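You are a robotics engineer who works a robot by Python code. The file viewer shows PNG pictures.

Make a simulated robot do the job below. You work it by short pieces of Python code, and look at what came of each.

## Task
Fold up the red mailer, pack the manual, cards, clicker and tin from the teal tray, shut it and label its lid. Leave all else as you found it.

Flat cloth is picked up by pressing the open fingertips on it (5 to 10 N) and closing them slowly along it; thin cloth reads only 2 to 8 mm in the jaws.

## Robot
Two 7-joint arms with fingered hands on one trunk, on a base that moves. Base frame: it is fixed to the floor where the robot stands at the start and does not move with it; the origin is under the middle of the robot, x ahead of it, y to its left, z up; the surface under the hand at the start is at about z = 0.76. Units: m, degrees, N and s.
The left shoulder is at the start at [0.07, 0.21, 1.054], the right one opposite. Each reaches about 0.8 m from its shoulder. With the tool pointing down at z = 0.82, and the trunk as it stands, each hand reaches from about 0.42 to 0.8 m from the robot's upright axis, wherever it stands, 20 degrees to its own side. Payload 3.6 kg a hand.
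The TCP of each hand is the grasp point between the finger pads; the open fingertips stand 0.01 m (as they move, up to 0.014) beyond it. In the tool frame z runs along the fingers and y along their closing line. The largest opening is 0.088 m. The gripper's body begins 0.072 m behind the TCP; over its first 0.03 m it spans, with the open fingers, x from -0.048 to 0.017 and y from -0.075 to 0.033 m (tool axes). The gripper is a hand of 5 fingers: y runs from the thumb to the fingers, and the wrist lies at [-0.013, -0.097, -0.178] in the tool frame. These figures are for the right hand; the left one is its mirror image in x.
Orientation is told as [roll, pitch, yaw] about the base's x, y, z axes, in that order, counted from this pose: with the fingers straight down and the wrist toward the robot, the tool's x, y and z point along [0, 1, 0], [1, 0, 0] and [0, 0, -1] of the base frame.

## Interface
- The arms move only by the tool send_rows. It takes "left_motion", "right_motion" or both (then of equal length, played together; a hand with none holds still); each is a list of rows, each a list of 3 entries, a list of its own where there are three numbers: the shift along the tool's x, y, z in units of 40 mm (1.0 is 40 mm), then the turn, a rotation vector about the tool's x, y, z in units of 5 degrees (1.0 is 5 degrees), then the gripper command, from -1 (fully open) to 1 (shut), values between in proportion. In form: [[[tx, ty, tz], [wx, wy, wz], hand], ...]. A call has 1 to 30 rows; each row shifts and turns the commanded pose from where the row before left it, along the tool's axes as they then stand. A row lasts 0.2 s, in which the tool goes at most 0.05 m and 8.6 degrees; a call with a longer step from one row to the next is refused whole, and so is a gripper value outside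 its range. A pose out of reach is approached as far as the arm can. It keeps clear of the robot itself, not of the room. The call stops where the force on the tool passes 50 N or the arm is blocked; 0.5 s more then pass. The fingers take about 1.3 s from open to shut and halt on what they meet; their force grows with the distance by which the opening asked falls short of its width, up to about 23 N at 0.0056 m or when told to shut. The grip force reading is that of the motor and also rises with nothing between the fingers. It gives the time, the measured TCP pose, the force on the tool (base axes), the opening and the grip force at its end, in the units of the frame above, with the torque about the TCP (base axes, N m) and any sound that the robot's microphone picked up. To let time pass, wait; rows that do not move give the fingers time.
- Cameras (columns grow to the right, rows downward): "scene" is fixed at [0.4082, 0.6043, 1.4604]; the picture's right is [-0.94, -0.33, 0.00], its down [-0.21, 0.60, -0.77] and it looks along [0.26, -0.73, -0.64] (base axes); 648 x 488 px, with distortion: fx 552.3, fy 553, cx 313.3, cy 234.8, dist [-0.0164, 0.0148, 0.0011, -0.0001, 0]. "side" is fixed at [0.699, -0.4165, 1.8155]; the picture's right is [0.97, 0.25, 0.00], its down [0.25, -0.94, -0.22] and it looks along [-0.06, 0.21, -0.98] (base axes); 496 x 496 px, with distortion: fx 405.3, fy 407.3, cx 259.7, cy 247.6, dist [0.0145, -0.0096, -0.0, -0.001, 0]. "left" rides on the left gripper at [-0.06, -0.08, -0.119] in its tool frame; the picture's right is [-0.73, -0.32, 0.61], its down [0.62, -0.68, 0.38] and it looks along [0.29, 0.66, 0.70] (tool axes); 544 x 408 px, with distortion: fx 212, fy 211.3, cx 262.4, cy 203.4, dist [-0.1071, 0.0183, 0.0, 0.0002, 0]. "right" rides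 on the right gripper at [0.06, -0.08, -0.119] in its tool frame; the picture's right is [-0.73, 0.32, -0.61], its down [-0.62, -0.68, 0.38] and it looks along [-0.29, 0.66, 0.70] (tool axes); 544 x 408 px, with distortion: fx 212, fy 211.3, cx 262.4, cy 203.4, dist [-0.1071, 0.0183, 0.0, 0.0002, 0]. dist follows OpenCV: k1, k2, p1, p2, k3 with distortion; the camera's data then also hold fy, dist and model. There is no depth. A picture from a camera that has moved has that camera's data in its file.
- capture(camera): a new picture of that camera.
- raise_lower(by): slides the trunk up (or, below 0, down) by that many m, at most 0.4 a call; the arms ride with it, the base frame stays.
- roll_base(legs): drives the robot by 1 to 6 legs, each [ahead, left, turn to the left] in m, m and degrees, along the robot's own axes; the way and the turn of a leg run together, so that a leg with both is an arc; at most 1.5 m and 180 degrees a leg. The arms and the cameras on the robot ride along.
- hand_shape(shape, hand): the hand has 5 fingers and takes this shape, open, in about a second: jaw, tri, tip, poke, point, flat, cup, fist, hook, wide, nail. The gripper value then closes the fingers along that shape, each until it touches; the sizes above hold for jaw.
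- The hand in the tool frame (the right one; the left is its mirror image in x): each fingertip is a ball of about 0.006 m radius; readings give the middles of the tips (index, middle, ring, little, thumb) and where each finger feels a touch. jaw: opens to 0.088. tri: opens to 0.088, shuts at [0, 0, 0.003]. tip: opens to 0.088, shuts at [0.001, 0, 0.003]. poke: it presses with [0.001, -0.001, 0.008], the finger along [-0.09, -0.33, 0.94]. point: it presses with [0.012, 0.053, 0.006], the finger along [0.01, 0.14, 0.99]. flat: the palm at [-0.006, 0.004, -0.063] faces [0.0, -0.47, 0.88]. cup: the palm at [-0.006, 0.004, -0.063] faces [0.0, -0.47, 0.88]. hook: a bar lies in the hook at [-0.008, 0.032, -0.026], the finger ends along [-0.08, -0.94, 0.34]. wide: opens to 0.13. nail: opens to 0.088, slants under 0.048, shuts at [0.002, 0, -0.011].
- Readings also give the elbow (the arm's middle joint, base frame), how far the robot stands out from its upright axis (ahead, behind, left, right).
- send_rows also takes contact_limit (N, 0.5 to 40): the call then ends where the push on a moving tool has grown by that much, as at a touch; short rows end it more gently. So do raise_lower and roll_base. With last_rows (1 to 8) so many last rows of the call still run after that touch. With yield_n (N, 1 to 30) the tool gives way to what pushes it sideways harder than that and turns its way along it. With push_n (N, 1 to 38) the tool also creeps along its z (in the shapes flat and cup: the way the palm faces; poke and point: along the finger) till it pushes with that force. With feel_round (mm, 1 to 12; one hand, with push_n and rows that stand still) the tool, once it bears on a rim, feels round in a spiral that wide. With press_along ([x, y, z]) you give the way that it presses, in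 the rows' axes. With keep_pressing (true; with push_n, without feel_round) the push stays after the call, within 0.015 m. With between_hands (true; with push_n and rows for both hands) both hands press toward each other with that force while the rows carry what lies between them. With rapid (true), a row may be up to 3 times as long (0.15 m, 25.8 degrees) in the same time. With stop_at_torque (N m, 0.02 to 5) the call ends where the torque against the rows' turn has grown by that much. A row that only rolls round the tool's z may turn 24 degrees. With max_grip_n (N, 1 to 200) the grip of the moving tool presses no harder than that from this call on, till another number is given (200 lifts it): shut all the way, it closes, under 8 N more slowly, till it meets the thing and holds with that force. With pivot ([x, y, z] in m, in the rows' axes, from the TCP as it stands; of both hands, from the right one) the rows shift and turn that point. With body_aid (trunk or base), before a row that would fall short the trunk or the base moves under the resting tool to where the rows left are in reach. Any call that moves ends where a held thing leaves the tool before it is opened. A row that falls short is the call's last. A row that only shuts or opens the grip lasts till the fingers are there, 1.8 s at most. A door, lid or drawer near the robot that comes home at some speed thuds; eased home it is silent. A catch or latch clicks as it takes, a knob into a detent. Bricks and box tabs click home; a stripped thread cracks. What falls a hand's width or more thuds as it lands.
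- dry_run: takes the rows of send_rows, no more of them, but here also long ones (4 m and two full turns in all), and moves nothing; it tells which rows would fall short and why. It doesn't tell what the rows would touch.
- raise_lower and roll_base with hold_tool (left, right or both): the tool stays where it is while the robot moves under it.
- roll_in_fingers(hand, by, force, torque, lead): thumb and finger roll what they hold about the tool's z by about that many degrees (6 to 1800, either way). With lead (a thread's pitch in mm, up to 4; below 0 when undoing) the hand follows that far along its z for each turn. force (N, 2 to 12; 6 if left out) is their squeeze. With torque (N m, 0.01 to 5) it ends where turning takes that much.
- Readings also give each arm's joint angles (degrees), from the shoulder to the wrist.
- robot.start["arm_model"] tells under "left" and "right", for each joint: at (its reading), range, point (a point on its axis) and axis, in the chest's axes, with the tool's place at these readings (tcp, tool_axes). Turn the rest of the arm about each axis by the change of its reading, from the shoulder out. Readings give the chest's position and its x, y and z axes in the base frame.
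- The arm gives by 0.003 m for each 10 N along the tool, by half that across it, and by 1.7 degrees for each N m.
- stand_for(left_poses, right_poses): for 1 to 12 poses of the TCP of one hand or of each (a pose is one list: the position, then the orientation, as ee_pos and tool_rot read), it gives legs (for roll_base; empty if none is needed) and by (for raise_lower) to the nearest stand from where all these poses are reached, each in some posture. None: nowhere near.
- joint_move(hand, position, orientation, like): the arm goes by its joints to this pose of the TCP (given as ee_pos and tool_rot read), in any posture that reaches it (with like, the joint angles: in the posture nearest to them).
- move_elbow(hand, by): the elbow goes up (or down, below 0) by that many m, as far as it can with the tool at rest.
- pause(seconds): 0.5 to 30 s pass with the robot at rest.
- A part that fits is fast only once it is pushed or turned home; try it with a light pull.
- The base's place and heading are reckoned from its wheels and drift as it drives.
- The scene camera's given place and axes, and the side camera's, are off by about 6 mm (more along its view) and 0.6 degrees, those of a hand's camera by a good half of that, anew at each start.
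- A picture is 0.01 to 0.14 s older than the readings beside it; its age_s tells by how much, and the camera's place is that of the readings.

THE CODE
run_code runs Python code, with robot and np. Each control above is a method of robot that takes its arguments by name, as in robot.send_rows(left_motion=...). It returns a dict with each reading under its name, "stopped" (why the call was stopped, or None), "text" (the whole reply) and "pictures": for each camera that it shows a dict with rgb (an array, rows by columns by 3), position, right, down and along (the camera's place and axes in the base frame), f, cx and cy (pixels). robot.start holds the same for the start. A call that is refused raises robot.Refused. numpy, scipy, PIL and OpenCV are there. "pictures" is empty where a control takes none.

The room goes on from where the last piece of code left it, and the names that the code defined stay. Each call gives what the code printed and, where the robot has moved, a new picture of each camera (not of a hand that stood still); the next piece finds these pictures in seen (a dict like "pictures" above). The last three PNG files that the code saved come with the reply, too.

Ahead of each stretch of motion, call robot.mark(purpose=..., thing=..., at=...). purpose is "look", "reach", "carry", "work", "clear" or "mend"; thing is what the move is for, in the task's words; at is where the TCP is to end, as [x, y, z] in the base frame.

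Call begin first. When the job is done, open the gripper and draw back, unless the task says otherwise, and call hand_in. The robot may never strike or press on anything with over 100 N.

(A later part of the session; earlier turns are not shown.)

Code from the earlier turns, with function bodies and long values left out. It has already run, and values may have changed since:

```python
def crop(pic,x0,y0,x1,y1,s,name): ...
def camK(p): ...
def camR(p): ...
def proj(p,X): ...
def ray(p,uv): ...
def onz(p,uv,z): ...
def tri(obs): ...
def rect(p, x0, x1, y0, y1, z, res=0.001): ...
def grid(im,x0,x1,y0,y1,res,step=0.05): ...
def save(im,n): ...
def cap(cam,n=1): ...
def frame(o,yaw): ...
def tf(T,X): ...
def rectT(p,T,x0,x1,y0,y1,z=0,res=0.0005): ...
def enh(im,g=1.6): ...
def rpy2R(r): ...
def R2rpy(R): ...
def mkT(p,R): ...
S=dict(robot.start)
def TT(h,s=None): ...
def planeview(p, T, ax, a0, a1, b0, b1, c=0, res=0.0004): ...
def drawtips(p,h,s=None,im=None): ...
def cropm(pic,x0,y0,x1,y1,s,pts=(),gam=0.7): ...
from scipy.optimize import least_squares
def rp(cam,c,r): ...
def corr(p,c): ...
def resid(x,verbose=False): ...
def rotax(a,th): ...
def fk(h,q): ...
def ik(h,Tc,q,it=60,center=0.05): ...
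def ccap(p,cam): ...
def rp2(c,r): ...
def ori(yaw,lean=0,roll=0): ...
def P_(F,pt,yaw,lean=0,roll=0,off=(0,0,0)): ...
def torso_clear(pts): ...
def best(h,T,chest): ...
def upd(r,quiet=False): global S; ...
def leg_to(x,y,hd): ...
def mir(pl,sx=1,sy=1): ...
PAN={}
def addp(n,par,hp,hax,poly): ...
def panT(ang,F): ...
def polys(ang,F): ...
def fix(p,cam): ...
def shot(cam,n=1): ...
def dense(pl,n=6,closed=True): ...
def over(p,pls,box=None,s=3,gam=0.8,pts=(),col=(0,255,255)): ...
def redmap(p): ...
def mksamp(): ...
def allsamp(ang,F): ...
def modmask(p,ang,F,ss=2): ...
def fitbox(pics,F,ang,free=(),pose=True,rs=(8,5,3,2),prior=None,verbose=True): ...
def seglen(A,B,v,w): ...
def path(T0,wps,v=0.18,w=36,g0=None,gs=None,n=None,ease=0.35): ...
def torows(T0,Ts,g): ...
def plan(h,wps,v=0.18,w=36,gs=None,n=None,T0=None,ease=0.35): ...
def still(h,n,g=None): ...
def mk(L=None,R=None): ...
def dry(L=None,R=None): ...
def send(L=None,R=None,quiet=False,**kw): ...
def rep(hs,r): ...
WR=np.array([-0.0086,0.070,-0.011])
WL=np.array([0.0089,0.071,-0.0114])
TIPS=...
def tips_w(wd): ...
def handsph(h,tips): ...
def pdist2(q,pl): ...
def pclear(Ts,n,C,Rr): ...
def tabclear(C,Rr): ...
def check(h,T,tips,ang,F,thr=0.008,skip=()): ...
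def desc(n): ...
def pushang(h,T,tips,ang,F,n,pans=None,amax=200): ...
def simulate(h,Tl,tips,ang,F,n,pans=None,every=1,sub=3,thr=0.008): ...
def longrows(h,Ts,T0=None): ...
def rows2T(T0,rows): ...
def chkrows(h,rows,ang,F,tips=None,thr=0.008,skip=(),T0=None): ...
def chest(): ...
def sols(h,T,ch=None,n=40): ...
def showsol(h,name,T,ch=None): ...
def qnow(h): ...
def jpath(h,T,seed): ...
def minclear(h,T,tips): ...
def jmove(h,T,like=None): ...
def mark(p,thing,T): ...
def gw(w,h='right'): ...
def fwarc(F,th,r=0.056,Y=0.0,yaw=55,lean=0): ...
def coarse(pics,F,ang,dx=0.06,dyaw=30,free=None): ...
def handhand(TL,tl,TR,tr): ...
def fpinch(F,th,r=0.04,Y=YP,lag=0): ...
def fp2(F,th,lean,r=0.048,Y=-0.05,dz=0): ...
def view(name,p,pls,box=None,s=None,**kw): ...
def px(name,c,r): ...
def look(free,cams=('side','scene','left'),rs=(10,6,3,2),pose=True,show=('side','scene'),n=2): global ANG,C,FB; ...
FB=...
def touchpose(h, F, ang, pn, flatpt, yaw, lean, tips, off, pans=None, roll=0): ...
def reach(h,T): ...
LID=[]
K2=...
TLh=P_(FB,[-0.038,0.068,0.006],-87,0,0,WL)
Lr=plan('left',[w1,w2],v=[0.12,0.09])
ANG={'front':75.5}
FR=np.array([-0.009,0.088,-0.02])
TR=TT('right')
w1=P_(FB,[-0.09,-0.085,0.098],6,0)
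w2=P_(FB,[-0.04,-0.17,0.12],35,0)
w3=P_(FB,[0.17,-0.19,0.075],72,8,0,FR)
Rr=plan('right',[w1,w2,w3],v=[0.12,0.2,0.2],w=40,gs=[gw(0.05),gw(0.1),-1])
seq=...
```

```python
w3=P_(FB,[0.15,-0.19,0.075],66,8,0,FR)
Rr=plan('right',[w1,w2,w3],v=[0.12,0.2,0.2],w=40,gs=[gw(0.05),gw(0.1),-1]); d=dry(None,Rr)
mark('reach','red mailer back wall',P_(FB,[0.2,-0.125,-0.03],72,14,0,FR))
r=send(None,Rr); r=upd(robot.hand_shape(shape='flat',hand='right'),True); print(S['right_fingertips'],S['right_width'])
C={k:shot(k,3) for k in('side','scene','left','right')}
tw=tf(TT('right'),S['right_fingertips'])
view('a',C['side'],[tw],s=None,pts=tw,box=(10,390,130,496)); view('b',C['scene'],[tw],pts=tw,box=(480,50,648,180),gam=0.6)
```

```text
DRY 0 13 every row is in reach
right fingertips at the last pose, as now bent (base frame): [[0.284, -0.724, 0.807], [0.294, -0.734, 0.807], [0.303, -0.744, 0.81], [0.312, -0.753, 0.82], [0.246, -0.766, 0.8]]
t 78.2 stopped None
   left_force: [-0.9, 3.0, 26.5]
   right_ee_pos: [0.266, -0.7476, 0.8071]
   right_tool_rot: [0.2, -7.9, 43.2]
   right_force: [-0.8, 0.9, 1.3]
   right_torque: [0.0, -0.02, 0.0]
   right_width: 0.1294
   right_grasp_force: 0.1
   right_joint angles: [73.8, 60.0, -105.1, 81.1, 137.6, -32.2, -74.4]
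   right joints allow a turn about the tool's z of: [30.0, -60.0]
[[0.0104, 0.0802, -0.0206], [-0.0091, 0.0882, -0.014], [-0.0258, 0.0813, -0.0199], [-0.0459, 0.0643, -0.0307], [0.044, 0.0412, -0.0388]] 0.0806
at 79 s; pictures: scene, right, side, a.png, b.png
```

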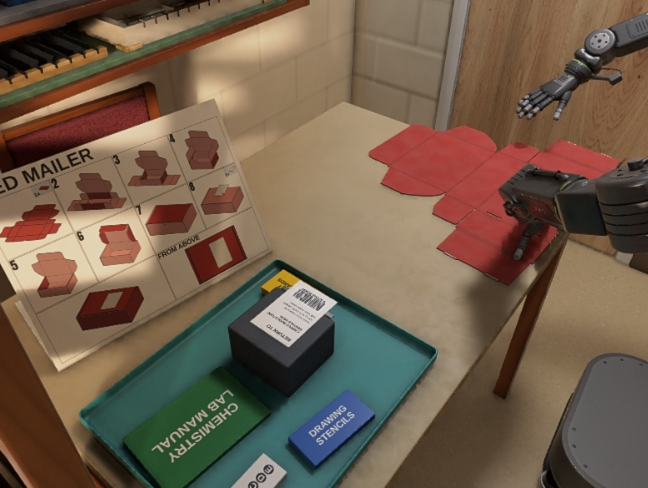

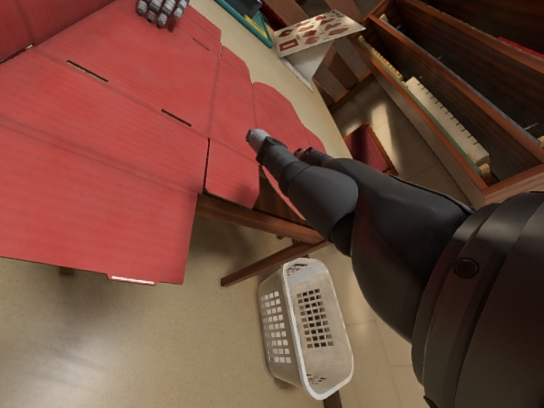

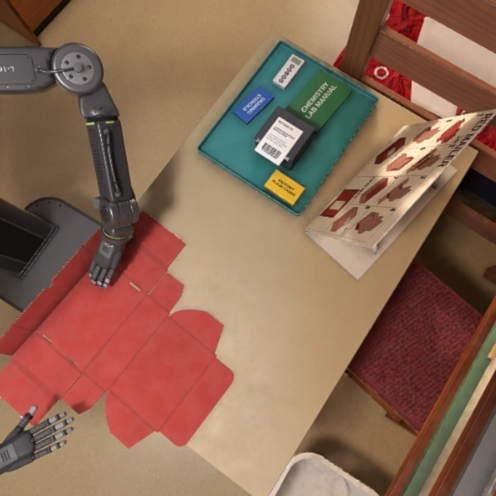

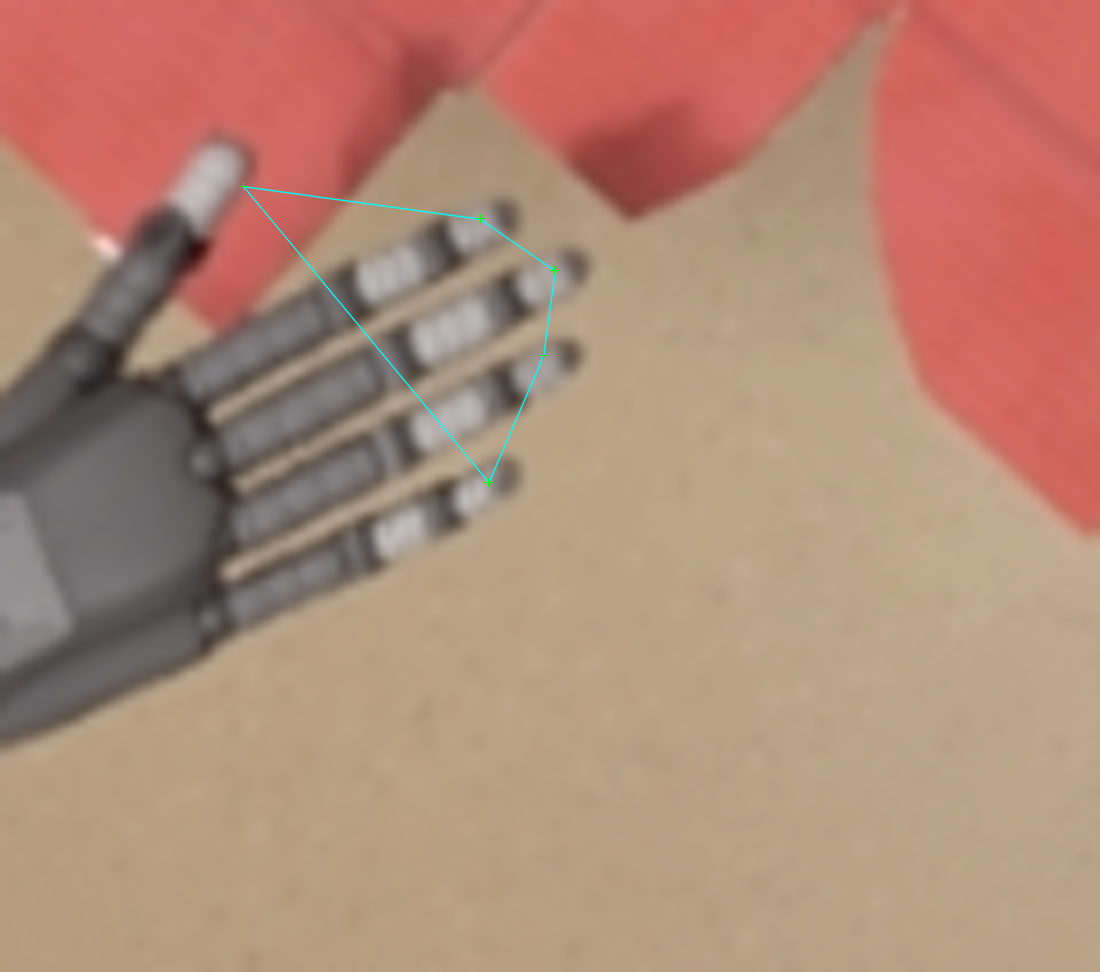

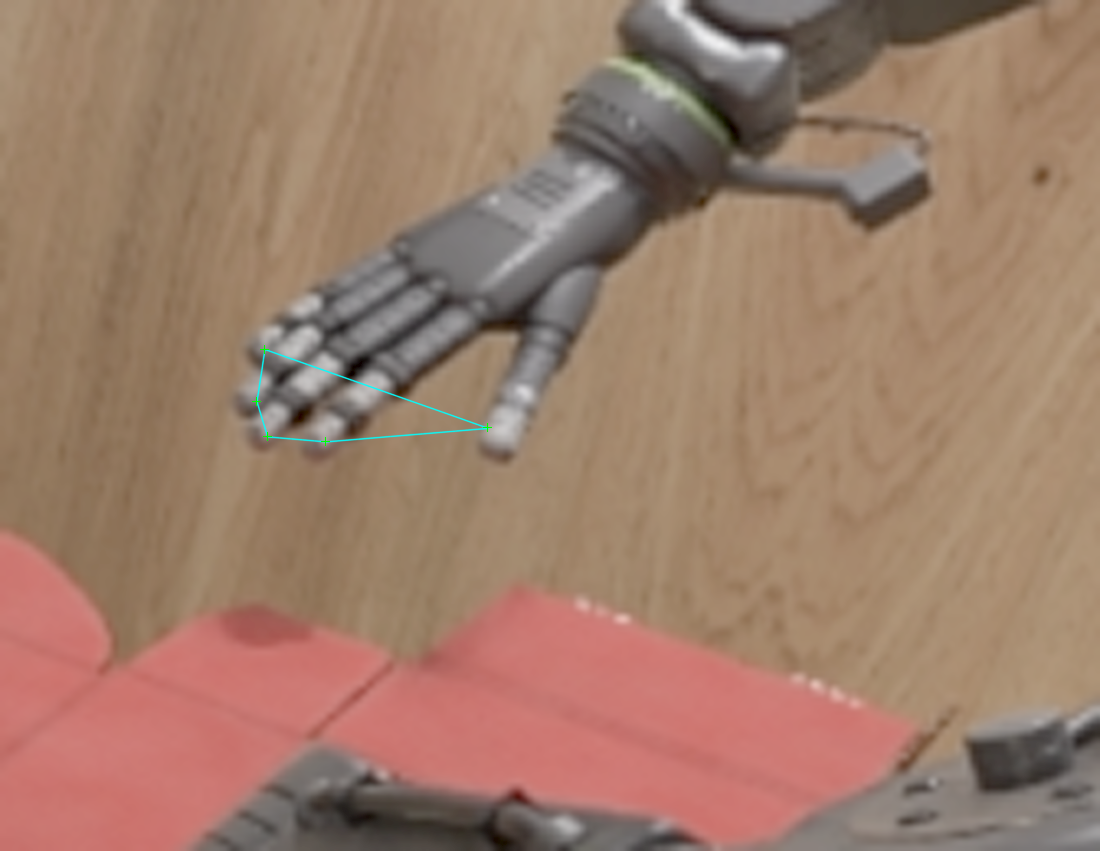

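```python
TIPS['flat']=np.array([[0.0104,0.081,-0.0203],[-0.009,0.089,-0.014],[-0.026,0.082,-0.0195],[-0.046,0.065,-0.0305],[0.046,0.042,-0.0385]])
FR=TIPS['flat'][1].copy()
MCP=np.array([[0.009,0.021,-0.054],[-0.009,0.025,-0.053],[-0.025,0.021,-0.055],[-0.040,0.014,-0.058]]); LEN=[0.070,0.075,0.070,0.058]
def sdist(Ts,n,Cw,R_,side=-1,depth=0.03):
    # distance with sign: spheres must stay on the given side (-1 outer) where they lie over the panel
    q=(Cw-Ts[n][:3,3])@Ts[n][:3,:3]; d2=pdist2(q[:,:2],PAN[n]['poly']); zz=side*(q[:,2]+0.0012)
    d=np.where(zz>0,np.hypot(d2,zz),np.where(zz>-depth,d2+np.maximum(zz,-0.0)*0+np.where(d2<1e-9,zz,0),np.hypot(d2,zz)))
    return d-0.0013-R_
def optpath(h,tips,F,knots,x_init,wsm=1.0,rmax=0.59):
    # knots: dict(ang, touch=[panels], side=[panels kept on the outer side], free=[(panel,clear)], want=(point in tool, target in box, weights), ori=(yaw,lean,roll), wo)
    C_,R_,N_=handsph(h,tips); TS=[panT(k['ang'],F) for k in knots]; out=[]; prev=None
    for k,Ts,x0 in zip(knots,TS,x_init):
        def T_(x): return P_(F,x[:3],x[3]*100,x[4]*100,x[5]*100,k['off'])
        def res(x):
            T=T_(x); Cw=tf(T,C_); r=[]
            if k.get('touch'):
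                ds=np.concatenate([sdist(Ts,n,Cw,R_) for n in k['touch']]); r.append(ds.min()/0.0005)
            for n in k.get('side',[]): r.append(min(0,sdist(Ts,n,Cw,R_).min())/0.002)
            for n,c in k.get('free',[]): r.append(min(0,(tabclear(Cw,R_) if n=='table' else pclear(Ts,n,Cw,R_)).min()-c)/0.001)
            r.append(max(0,reach(h,T)-rmax)/0.001)
            r+=list((x-np.array(x0))/np.array(k.get('w',[.01,.01,.01,.08,.08,.12])))
            return np.array(r)
        so=least_squares(res,np.array(x0,float),x_scale=[.01,.01,.01,.05,.05,.05],diff_step=None); T=T_(so.x); out.append(T)
        Cw=tf(T,C_); info=''
        if k.get('touch'):
            ds={n:sdist(Ts,n,Cw,R_) for n in k['touch']}; m=min(ds,key=lambda n:ds[n].min()); i=ds[m].argmin(); info=(m,str(N_[i]),tf(np.linalg.inv(Ts[m]),Cw[i])[:2].round(3))
        print({a:b for a,b in k['ang'].items() if a in k.get('show',k['ang'])},so.x[:3].round(3),(so.x[3:]*100).round(),'c%.1f'%so.cost,'reach %.3f'%reach(h,T),info,check(h,T,tips,k['ang'],F,0.004))
    return out
fr=[('table',0.008),('outR',0.008),('inR',0.01),('base',0.008)]
kn=[];xi=[]
for th,du,eb,x in((0,0,0,(0.21,-0.125,-0.028,.70,.18,.15)),(7,22,15,(0.21,-0.118,0.005,.72,.18,.2)),(18,18,18,(0.205,-0.095,0.022,.78,.18,.25)),(35,10,18,(0.20,-0.07,0.055,.84,.16,.3)),(55,8,15,(0.185,-0.05,0.085,.92,.12,.25)),(75,5,12,(0.16,-0.035,0.09,1.0,.08,.15)),(95,0,8,(0.125,-0.025,0.085,1.05,.04,.0)),(115,0,0,(0.09,-0.02,0.08,1.05,0,-.15)),(137,0,0,(0.06,-0.02,0.075,1.03,0,-.25))):
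    kn.append(dict(ang={'front':75,'back':th,'dustR':du,'ebR':eb},touch=['lid','back']+(['dustR'] if th<20 else []),side=['dustR','ebR'],free=fr,off=FR,show=['back'])); xi.append(x)
print(ori(90,0,20)@[1,0,0])
LID=optpath('right',TIPS['flat'],FB,kn,xi)
```

```text
[-0.9397  0.      0.342 ]
{'back': 0} [ 0.217 -0.124 -0.026] [66. 16. -2.] c1.6 reach 0.590 ('dustR', 'indexP', array([ 0.182, -0.153])) {'ebR': ('thumb', -1), 'dustR': ('indexP', 1)}
{'back': 7} [ 0.209 -0.116  0.003] [72. 21. -4.] c2.2 reach 0.590 ('dustR', 'index', array([ 0.18 , -0.144])) {'lid': ('index', 2), 'ebR': ('thumb', 0), 'dustR': ('index', 1)}
{'back': 18} [ 0.206 -0.098  0.014] [77. 20. -7.] c4.1 reach 0.590 ('dustR', 'indexP', array([ 0.179, -0.132])) {'lid': ('index', 3), 'ebR': ('thumb', -1), 'dustR': ('indexP', 1)}
{'back': 35} [ 0.21  -0.071  0.037] [80. 23. -9.] c7.9 reach 0.590 ('back', 'thumb', array([ 0.155, -0.116])) {'back': ('thumb', 0), 'lid': ('thumb', 2), 'ebR': ('thumb', 0)}
{'back': 55} [ 0.202 -0.05   0.072] [91. 15. -9.] c6.3 reach 0.590 ('lid', 'thumb', array([ 0.18, -0.1 ])) {'lid': ('thumb', 0), 'dustR': ('ring0', 2)}
{'back': 75} [ 0.166 -0.035  0.088] [98.  6.  2.] c0.9 reach 0.590 ('lid', 'thumb', array([ 0.198, -0.092])) {'lid': ('thumb', 0)}
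{'back': 95} [ 0.123 -0.025  0.085] [104.   4.  -1.] c0.0 reach 0.558 ('lid', 'thumb', array([ 0.187, -0.085])) {'lid': ('thumb', 1)}
{'back': 115} [ 0.091 -0.02   0.081] [106.  -0. -14.] c0.0 reach 0.499 ('lid', 'thumb', array([ 0.18 , -0.081])) {'lid': ('thumb', 0)}
{'back': 137} [ 0.06  -0.02   0.075] [103.  -0. -25.] c0.0 reach 0.440 ('lid', 'thumb', array([ 0.184, -0.079])) {'lid': ('thumb', 0)}
at 79 s; pictures: none, as the robot has not moved
```

```python
fr2=fr+[('dustR',0.007),('ebR',0.006),('lid',0.007)]
kn0=[dict(ang={'front':75},free=fr2,off=FR,w=[.02,.02,.002,.1,.1,.1]) for i in range(3)]
ENT=optpath('right',TIPS['flat'],FB,kn0,[(0.19,-0.19,0.015,.62,.12,0),(0.195,-0.185,-0.018,.60,.15,0),(0.21,-0.15,-0.04,.62,.16,-.02)],rmax=0.592)
kn=[];xi=[]
for th,du,eb,x in((0,0,0,(0.217,-0.124,-0.026,.66,.16,-.02)),(7,22,15,(0.209,-0.116,0.003,.72,.2,-.04)),(18,18,18,(0.206,-0.098,0.016,.77,.2,-.07)),(35,10,18,(0.21,-0.071,0.04,.80,.21,-.09)),(55,8,15,(0.2,-0.05,0.068,.90,.15,-.09)),(75,5,12,(0.163,-0.035,0.072,.98,.08,-.05)),(95,0,8,(0.128,-0.025,0.06,1.03,.04,-.05)),(115,0,0,(0.103,-0.02,0.052,1.04,0,-.1)),(135,0,0,(0.08,-0.02,0.047,1.02,0,-.15))):
    kn.append(dict(ang={'front':75,'back':th,'dustR':du,'ebR':eb},touch=['lid','back']+(['dustR'] if th<20 else []),side=['dustR','ebR'],free=fr,off=FR,show=['back'])); xi.append(x)
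LID=optpath('right',TIPS['flat'],FB,kn,xi)
dry(None,longrows('right',ENT+LID))
Rr=plan('right',ENT+LID[:1],v=[0.14,0.1,0.08,0.08]); chkrows('right',Rr,ANG,FB,tips=TIPS['flat'],thr=0.004); dry(None,Rr)
print(handhand(TT('left'),TIPS['wide'],LID[-1],TIPS['flat']))
```

```text
{'front': 75} [ 0.19  -0.19   0.015] [62. 12.  0.] c0.0 reach 0.544  {}
{'front': 75} [ 0.195 -0.19  -0.018] [62. 16. -0.] c0.0 reach 0.571  {}
{'front': 75} [ 0.21  -0.151 -0.04 ] [63. 13. -1.] c0.1 reach 0.585  {}
{'back': 0} [ 0.219 -0.124 -0.026] [66. 16. -3.] c0.0 reach 0.590 ('dustR', 'indexP', array([ 0.184, -0.154])) {'ebR': ('thumb', 0), 'dustR': ('indexP', 1)}
{'back': 7} [ 0.209 -0.116  0.003] [72. 20. -6.] c0.0 reach 0.586 ('dustR', 'index', array([ 0.179, -0.143])) {'lid': ('index', 2), 'ebR': ('thumb', 0), 'dustR': ('index', 1)}
{'back': 18} [ 0.206 -0.098  0.015] [77. 20. -9.] c0.0 reach 0.586 ('dustR', 'indexP', array([ 0.179, -0.132])) {'lid': ('index', 3), 'ebR': ('thumb', 0), 'dustR': ('indexP', 1)}
{'back': 35} [ 0.211 -0.071  0.038] [ 81.  22. -11.] c0.0 reach 0.587 ('back', 'thumb', array([ 0.156, -0.116])) {'back': ('thumb', 0), 'lid': ('thumb', 2), 'ebR': ('thumb', 1), 'dustR': ('thumb', 4)}
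{'back': 55} [ 0.2   -0.05   0.068] [90. 15. -9.] c0.0 reach 0.586 ('lid', 'thumb', array([ 0.175, -0.099])) {'lid': ('thumb', 1), 'dustR': ('ring0', 2)}
{'back': 75} [ 0.163 -0.035  0.072] [98.  8. -5.] c0.0 reach 0.576 ('lid', 'thumb', array([ 0.173, -0.092])) {'lid': ('thumb', 1)}
{'back': 95} [ 0.128 -0.025  0.06 ] [103.   4.  -5.] c0.0 reach 0.558 ('back', 'thumb', array([ 0.159, -0.085])) {'back': ('thumb', 1), 'lid': ('thumb', 1)}
{'back': 115} [ 0.103 -0.02   0.052] [104.  -0. -10.] c0.0 reach 0.526 ('back', 'thumb', array([ 0.154, -0.08 ])) {'back': ('thumb', 0), 'lid': ('thumb', 3)}
{'back': 135} [ 0.081 -0.02   0.048] [102.  -0. -14.] c0.0 reach 0.491 ('back', 'thumb', array([ 0.159, -0.079])) {'back': ('thumb', 0), 'lid': ('thumb', 1)}
DRY 0 12 every row is in reach
right fingertips at the last pose, as now bent (base frame): [[0.317, -0.517, 0.811], [0.338, -0.512, 0.811], [0.353, -0.522, 0.82], [0.365, -0.542, 0.835], [0.273, -0.546, 0.822]]
  chk right 9 {'ebR': ('thumb', 2)}
  chk right 10 {'ebR': ('thumb', 0), 'dustR': ('indexP', 1)}
DRY 0 11 every row is in reach
right fingertips at the last pose, as now bent (base frame): [[0.404, -0.655, 0.738], [0.424, -0.663, 0.736], [0.43, -0.681, 0.74], [0.428, -0.708, 0.747], [0.351, -0.657, 0.744]]
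(119, 'little', 'index')
at 79 s; pictures: scene, side
```

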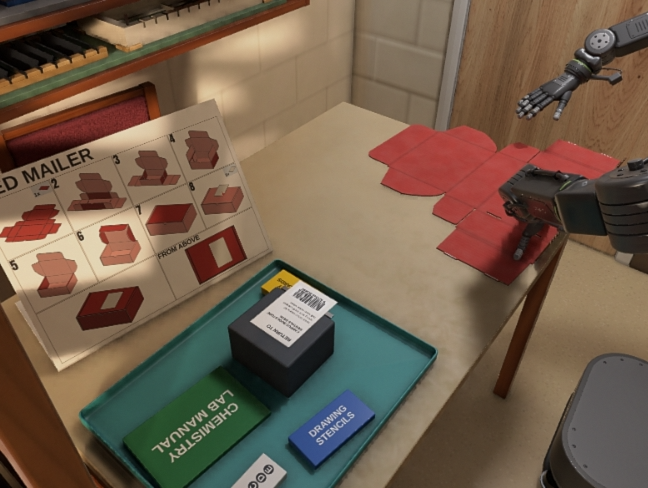

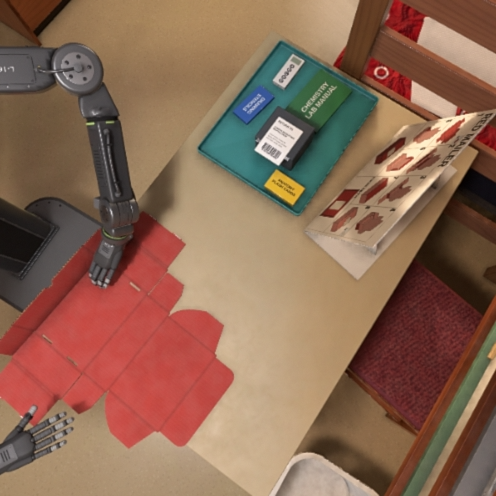

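```python
Rr=plan('right',ENT+LID[:3],v=[0.14,0.1,0.08,0.08,0.06,0.06]); d=dry(None,Rr)
if 'every row' in d['text']:
    mark('work','red mailer back wall',LID[-1])
    r=send(None,Rr+still('right',2)); ANG={'front':75,'back':18,'dustR':18,'ebR':18}
    look(['back','lid','dustR','ebR','front'],show=('side','scene','right'))
```

```text
DRY 0 15 every row is in reach
right fingertips at the last pose, as now bent (base frame): [[0.402, -0.629, 0.777], [0.422, -0.634, 0.778], [0.431, -0.652, 0.783], [0.432, -0.678, 0.79], [0.349, -0.64, 0.776]]
t 83.1 stopped None
   left_force: [0.3, 2.9, 26.3]
   right_ee_pos: [0.3723, -0.6926, 0.7314]
   right_tool_rot: [-9.0, -20.5, 54.3]
   right_force: [0.9, -3.5, -4.1]
   right_mean force: [0.05, -3.77, -4.1]
   right_torque: [0.09, -0.01, 0.01]
   right_width: 0.0806
   right_grasp_force: 0.0
   right_touch: [[0.0109, 0.0506, -0.0573], -, -, -, [0.0255, 0.0115, -0.0668]]
   right_joint angles: [50.7, 29.2, -68.5, 36.8, 138.2, -48.7, -108.8]
   right joints allow a turn about the tool's z of: [70.0, -10.0]
fit n [200, 226, 174] mad 0.45 pos [ 0.2734 -0.4615  0.7625] yaw -22.15 {'front': 74.5, 'back': 22.0, 'dustR': 15.4, 'ebR': 10.6, 'lid': -2.1}
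at 83 s; pictures: scene, right, side, a.png, b.png, c.png
```

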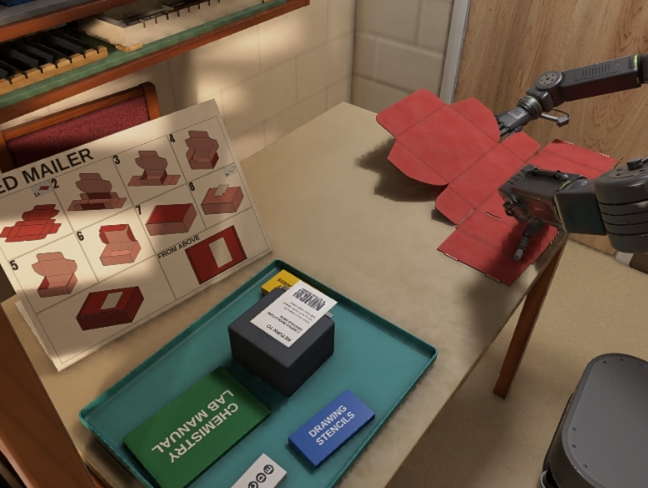

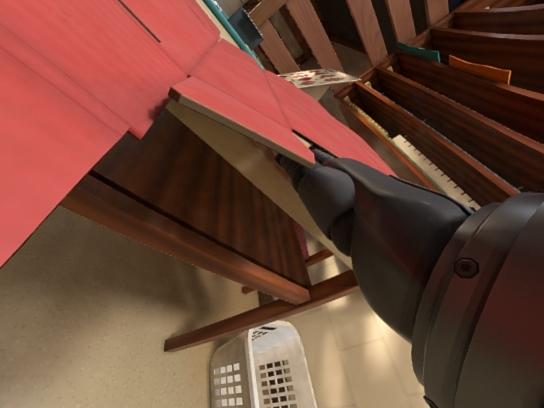

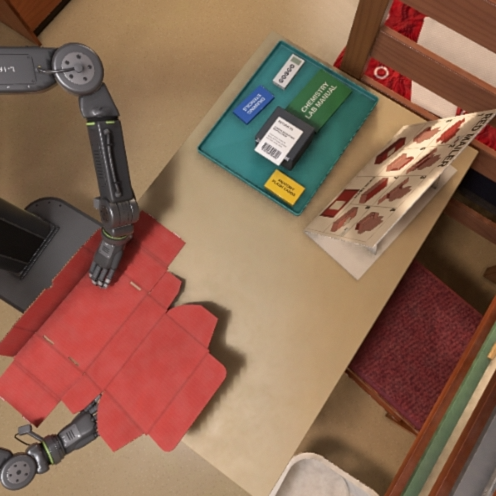

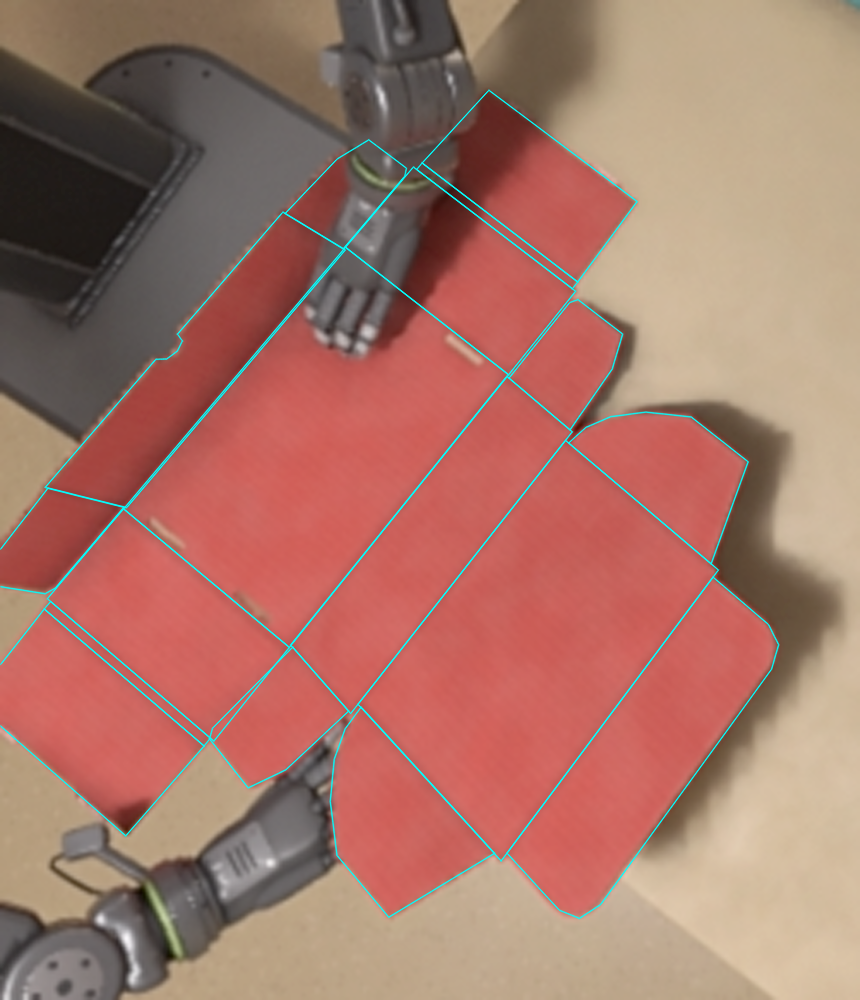

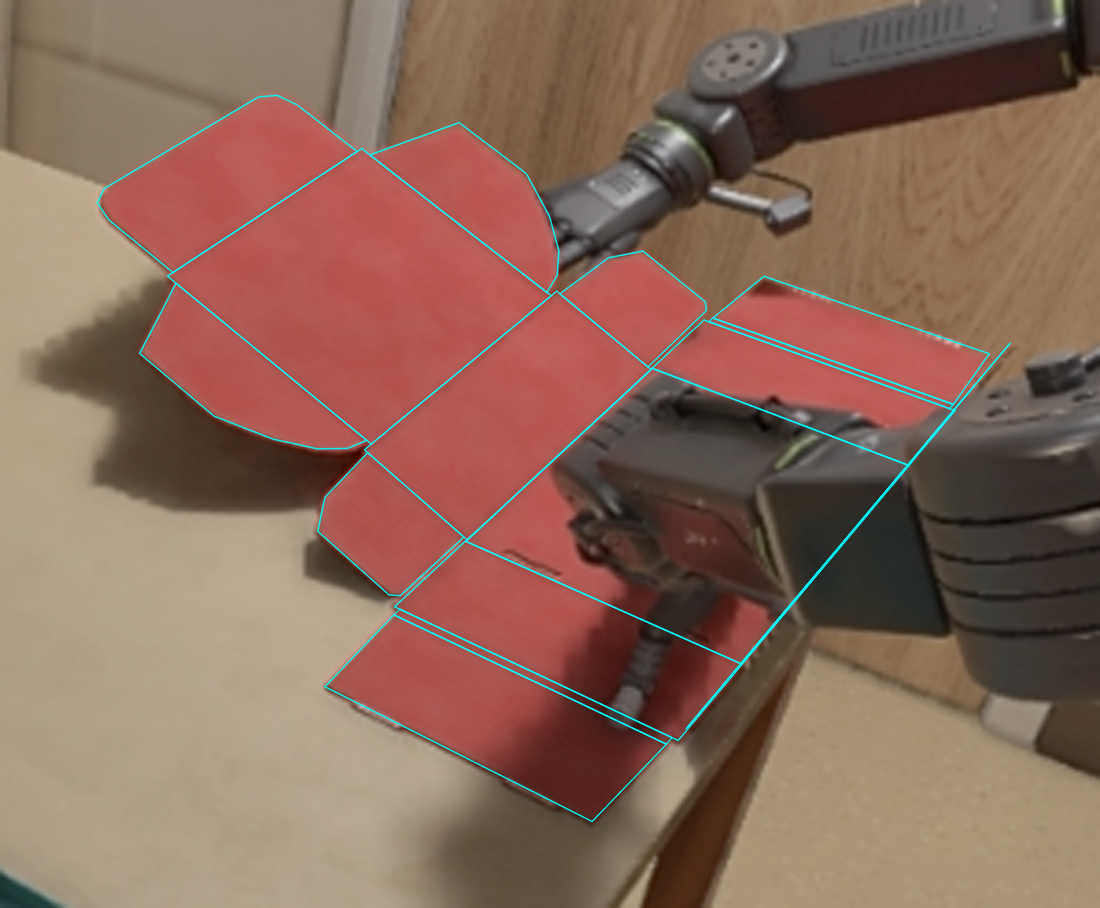

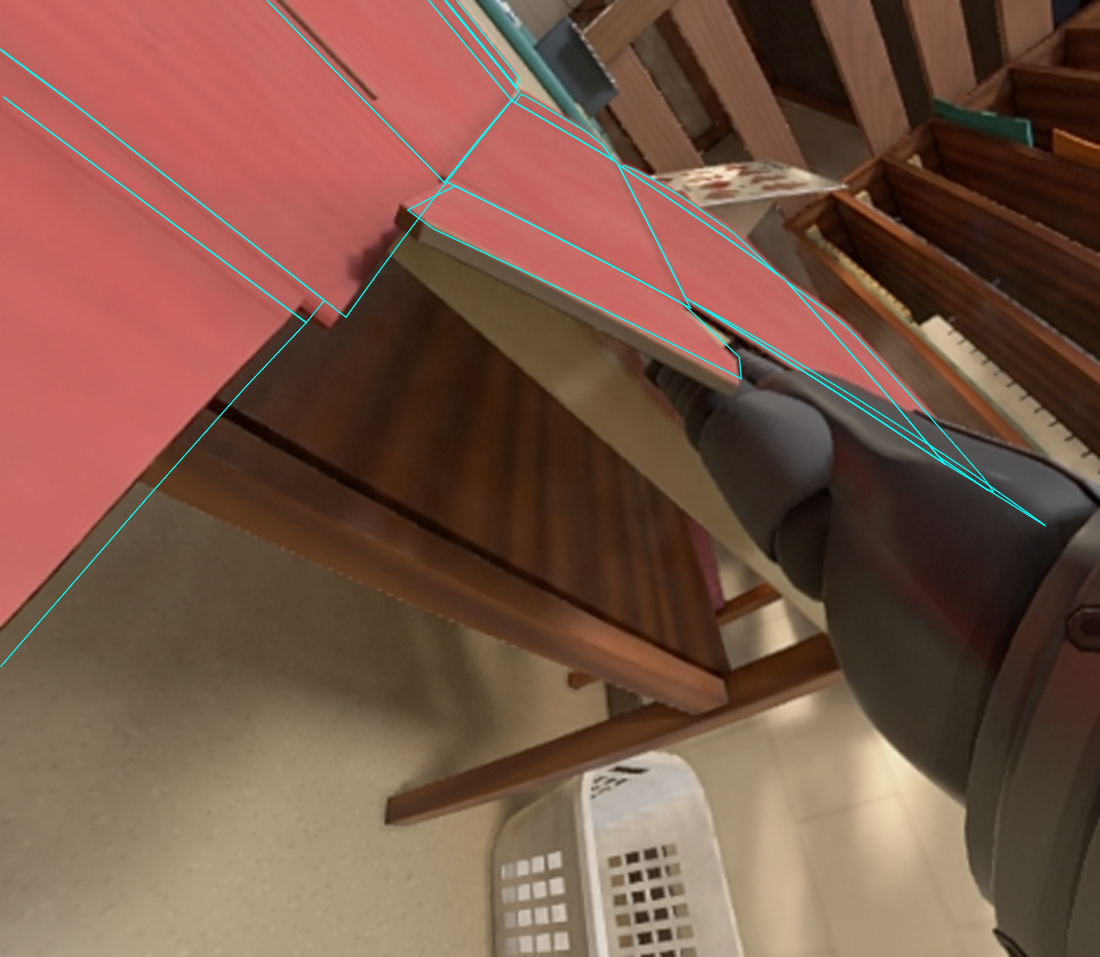

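```python
MCP=np.array([[0.009,0.022,-0.060],[-0.009,0.026,-0.060],[-0.025,0.022,-0.061],[-0.040,0.014,-0.062]]); LEN=[0.072,0.079,0.073,0.060]
_hs=handsph
def handsph(h,tips):
    C=[];Rr=[];Nm=[]
    def capz(a,b,ra,rb,n,nm):
        for t in np.linspace(0,1,n): C.append(np.array(a)*(1-t)+np.array(b)*t); Rr.append(ra*(1-t)+rb*t); Nm.append(nm)
    for i,nm in enumerate(('index','middle','ring','little')):
        d=tips[i]-MCP[i]; L=np.linalg.norm(d); Lf=max(LEN[i],L+0.0005); bul=np.sqrt(max((Lf/2)**2-(L/2)**2,0))*0.85
        nrm=np.array([0,d[2],-d[1]])/np.linalg.norm(d[1:]); pip=MCP[i]+d*0.5+nrm*bul
        capz(MCP[i],pip,0.008,0.0075,6,nm+'P'); capz(pip,tips[i],0.007,0.0062,7,nm)
        capz(MCP[i]+[0,-0.005,-0.002],[MCP[i][0]*0.7-0.004,-0.028,-0.09],0.0105,0.015,7,'palm')
    flat=tips[4][1]>0.02
    cmc=np.array([0.012,-0.018,-0.082]) if flat else np.array([0,-0.024,-0.076]); d=tips[4]-cmc; L=np.linalg.norm(d); bul=np.sqrt(max(0.043**2-(L/2)**2,0))*0.8
    m=cmc+d*0.45+(0 if flat else np.array([0,-d[2],d[1]])/L*bul)
    capz(cmc,m,0.014,0.0095,6,'thumbP'); capz(m,tips[4],0.008,0.0063,9,'thumb')
    for a in np.radians(np.arange(0,360,30)):
        C.append(np.array([-0.013,-0.048,-0.113])+0.022*(np.cos(a)*np.array([1,0,0])+np.sin(a)*np.array([0,0.797,-0.604]))); Rr.append(0.013); Nm.append('ring0')
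    capz([-0.013,-0.072,-0.145],[-0.013,-0.097,-0.178],0.034,0.048,3,'wrist')
    capz([0.0635,-0.088,-0.127],[0.04,-0.075,-0.13],0.02,0.008,3,'cam')
    C=np.array(C)
    if h=='left': C=C*[-1,1,1]
    return C,np.array(Rr),np.array(Nm)
print(check('right',TT('right'),TIPS['flat'],ANG,FB,0.01))
kn=[];xi=[]
for th,du,eb,x in((38,14,18,(0.212,-0.085,0.042,.80,.2,-.08)),(56,8,15,(0.2,-0.06,0.066,.90,.15,-.07)),(75,5,12,(0.165,-0.04,0.072,.98,.08,-.05)),(95,0,8,(0.128,-0.025,0.06,1.03,.04,-.05)),(115,0,0,(0.103,-0.02,0.052,1.04,0,-.1)),(135,0,0,(0.08,-0.02,0.045,1.02,0,-.15))):
    kn.append(dict(ang={'front':75,'back':th,'dustR':du,'ebR':eb},touch=['lid','back']+(['dustR'] if th<40 else []),side=['dustR','ebR'],free=fr,off=FR,show=['back'])); xi.append(x)
LID=optpath('right',TIPS['flat'],FB,kn,xi)
Rr=plan('right',LID[:4],v=0.07,w=22); d=dry(None,Rr)
if 'every row' in d['text']:
    r=send(None,Rr+still('right',2)); ANG={'front':75,'back':95,'dustR':2,'ebR':2}
    C={k:shot(k,2) for k in('side','scene','left','right')}
    FB,ANG=coarse([C['side'],C['scene']],FB,ANG,dyaw=0,free=['back','lid'])
    look(['back','lid','dustR','ebR','front'],show=('side','scene','right'))
```

```text
{'lid': ('index', 10), 'ebR': ('thumbP', -4), 'dustR': ('indexP', 5)}
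{'back': 38} [ 0.212 -0.085  0.042] [80. 20. -9.] c0.0 reach 0.590 ('back', 'thumb', array([ 0.158, -0.124])) {'back': ('thumb', 0), 'ebR': ('thumb', 0)}
{'back': 56} [ 0.199 -0.06   0.067] [89. 14. -8.] c0.0 reach 0.590 ('lid', 'thumb', array([ 0.174, -0.109])) {'lid': ('thumb', 1), 'dustR': ('thumb', 1)}
{'back': 75} [ 0.164 -0.04   0.072] [97.  8. -5.] c0.0 reach 0.579 ('lid', 'thumb', array([ 0.173, -0.096])) {'lid': ('thumb', 1)}
{'back': 95} [ 0.128 -0.025  0.06 ] [103.   4.  -5.] c0.0 reach 0.563 ('back', 'thumb', array([ 0.159, -0.085])) {'back': ('thumb', 1), 'lid': ('thumb', 1)}
{'back': 115} [ 0.103 -0.02   0.052] [104.  -0. -10.] c0.0 reach 0.531 ('back', 'thumb', array([ 0.154, -0.08 ])) {'back': ('thumb', 0), 'lid': ('thumb', 3)}
{'back': 135} [ 0.081 -0.02   0.046] [103.  -1. -13.] c0.0 reach 0.499 ('back', 'thumb', array([ 0.157, -0.079])) {'back': ('thumb', 0), 'lid': ('thumb', 1)}
DRY 0 12 every row is in reach
right fingertips at the last pose, as now bent (base frame): [[0.361, -0.538, 0.828], [0.382, -0.535, 0.823], [0.398, -0.543, 0.83], [0.413, -0.564, 0.843], [0.331, -0.567, 0.841]]
t 86.2 stopped None
   left_force: [-1.2, 1.1, 26.1]
   right_ee_pos: [0.3604, -0.6181, 0.8022]
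   right_tool_rot: [-5.1, -4.3, 80.5]
   right_force: [3.1, 0.2, 0.3]
   right_mean force: [2.74, -1.3, 0.71]
   right_torque: [0.09, 0.16, -0.13]
   right_width: 0.0806
   right_grasp_force: 0.1
   right_touch: [-, -, -, -, [0.0363, 0.052, -0.0411]]
   right_joint angles: [67.4, 28.4, -86.1, 52.8, 121.8, -60.5, -91.0]
   right joints allow a turn about the tool's z of: [40.0, -20.0]
fit n [122, 234, 158] mad 0.38 pos [ 0.2695 -0.4605  0.7625] yaw -23.29 {'front': 75.9, 'back': 81.4, 'dustR': 3.9, 'ebR': -1.3, 'lid': 2.0}
at 86 s; pictures: scene, right, side, a.png, b.png, c.png
```

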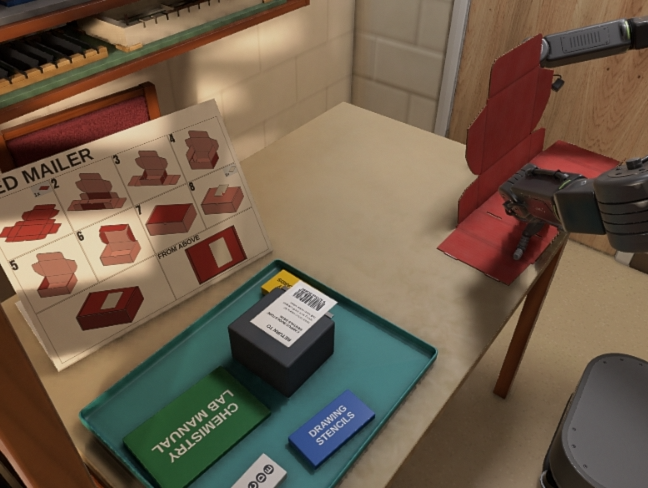

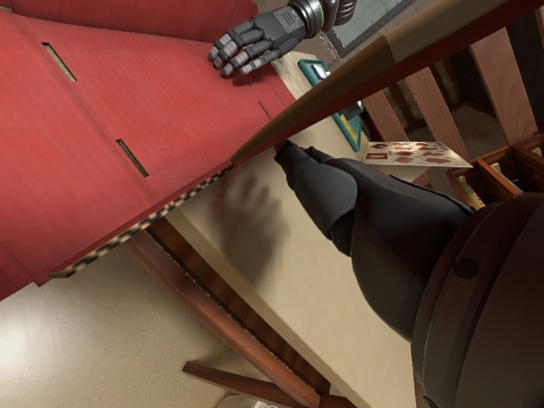

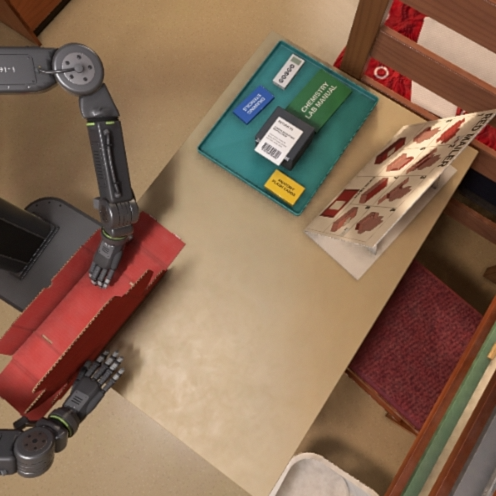

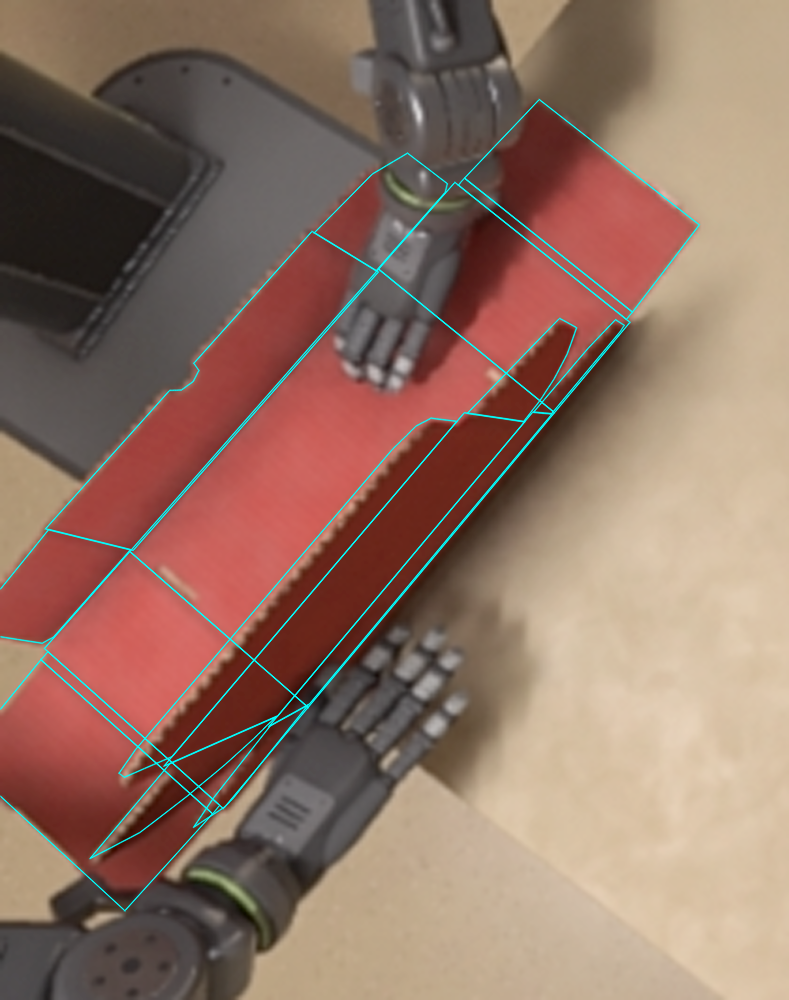

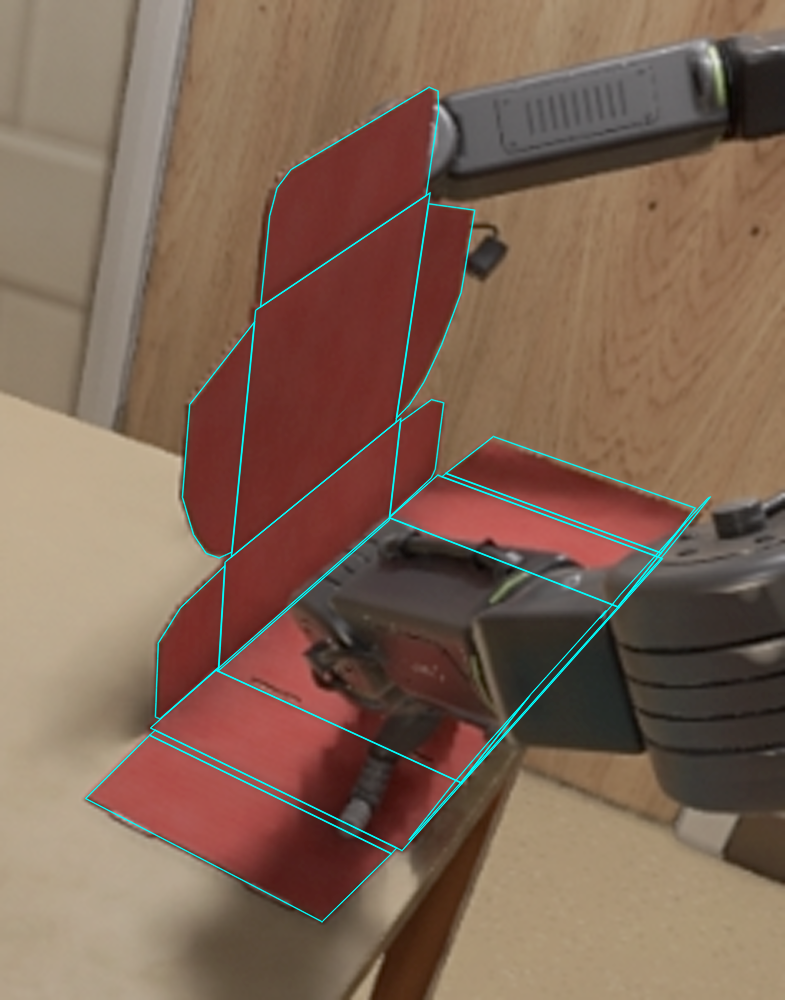

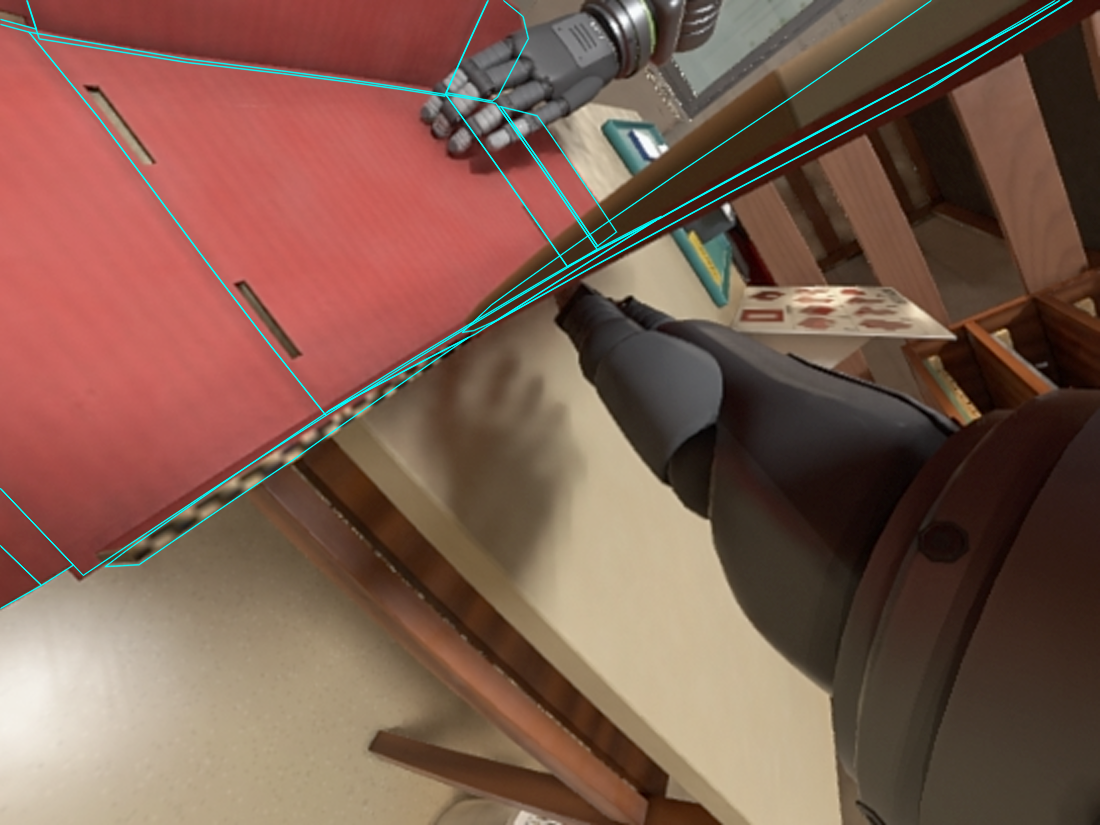

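```python
tp=np.array(S['right_fingertips']); print(tp, tf(np.linalg.inv(FB)@TT('right'),tp))
tp2=TIPS['flat'].copy(); tp2[4]=tp[4]
kn=[];xi=[]
for th,x in((97,(0.115,-0.02,0.058,1.04,.03,-.03)),(116,(0.088,-0.018,0.052,1.04,0,-.03)),(135,(0.062,-0.016,0.046,1.03,0,-.03))):
    kn.append(dict(ang={'front':75,'back':th,'dustR':2,'ebR':0},touch=['lid','back'],side=['dustR','ebR'],free=fr,off=FR,show=['back'])); xi.append(x)
LID=optpath('right',tp2,FB,kn,xi)
Rr=plan('right',LID,v=0.06,w=22); d=dry(None,Rr); print(handhand(TT('left'),TIPS['wide'],LID[-1],tp2))
if 'every row' in d['text']:
    r=send(None,Rr+still('right',3)); ANG={'front':75,'back':130,'dustR':2,'ebR':0,'dustL':-15}
    print(S['right_fingertips'])
    C={k:shot(k,2) for k in('side','scene','left','right')}
    FB,ANG=coarse([C['side'],C['scene']],FB,ANG,dyaw=0,free=['back','lid'])
    look(['back','lid','dustL'],show=('side','scene','right'))
```

```text
[[ 0.0103  0.0804 -0.0205]
 [-0.0092  0.0872 -0.0134]
 [-0.0265  0.0816 -0.0204]
 [-0.046   0.0643 -0.0318]
 [ 0.031   0.0483 -0.0403]] [[ 0.1153 -0.0352  0.0652]
 [ 0.133  -0.0235  0.0604]
 [ 0.1506 -0.0256  0.0684]
 [ 0.1729 -0.0389  0.0802]
 [ 0.1015 -0.073   0.0806]]
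{'back': 97} [ 0.112 -0.02   0.058] [102.   3.  -5.] c0.1 reach 0.540 ('lid', 'thumb', array([ 0.161, -0.07 ])) {'back': ('thumb', 1), 'lid': ('thumb', 1)}
{'back': 116} [ 0.086 -0.018  0.051] [103.   0.  -5.] c0.0 reach 0.515 ('lid', 'thumb', array([ 0.161, -0.067])) {'back': ('thumb', 1), 'lid': ('thumb', 1)}
{'back': 135} [ 0.06  -0.016  0.044] [103.   0.  -4.] c0.0 reach 0.496 ('back', 'index', array([ 0.145, -0.028])) {'back': ('index', 1), 'lid': ('thumb', 3)}
DRY 0 8 every row is in reach
right fingertips at the last pose, as now bent (base frame): [[0.297, -0.503, 0.811], [0.318, -0.501, 0.806], [0.334, -0.509, 0.813], [0.349, -0.529, 0.827], [0.269, -0.532, 0.829]]
(101, 'little', 'middle')
t 88.9 stopped None
   left_force: [-0.6, 1.7, 26.4]
   right_ee_pos: [0.2958, -0.5851, 0.7914]
   right_tool_rot: [-4.0, -0.1, 79.3]
   right_force: [4.2, -2.8, -0.7]
   right_mean force: [4.38, -2.94, 0.68]
   right_torque: [0.1, 0.12, -0.33]
   right_width: 0.0806
   right_grasp_force: 0.0
   right_touch: [[0.0125, 0.0832, -0.0176], -, -, -, [0.0303, 0.0529, -0.033]]
   right_joint angles: [67.1, 39.1, -92.0, 80.2, 110.0, -49.0, -71.3]
   right joints allow a turn about the tool's z of: [30.0, -90.0]
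[[0.0088, 0.0809, -0.021], [-0.0085, 0.0881, -0.0142], [-0.0265, 0.0816, -0.0204], [-0.046, 0.0643, -0.0318], [0.0245, 0.0497, -0.04]]
fit n [113, 192, 156] mad 0.31 pos [ 0.27   -0.4613  0.7625] yaw -23.29 {'front': 75.0, 'back': 132.2, 'dustR': 2.0, 'ebR': 0.0, 'dustL': 4.5, 'lid': -3.4}
at 89 s; pictures: scene, right, side, a.png, b.png, c.png
```

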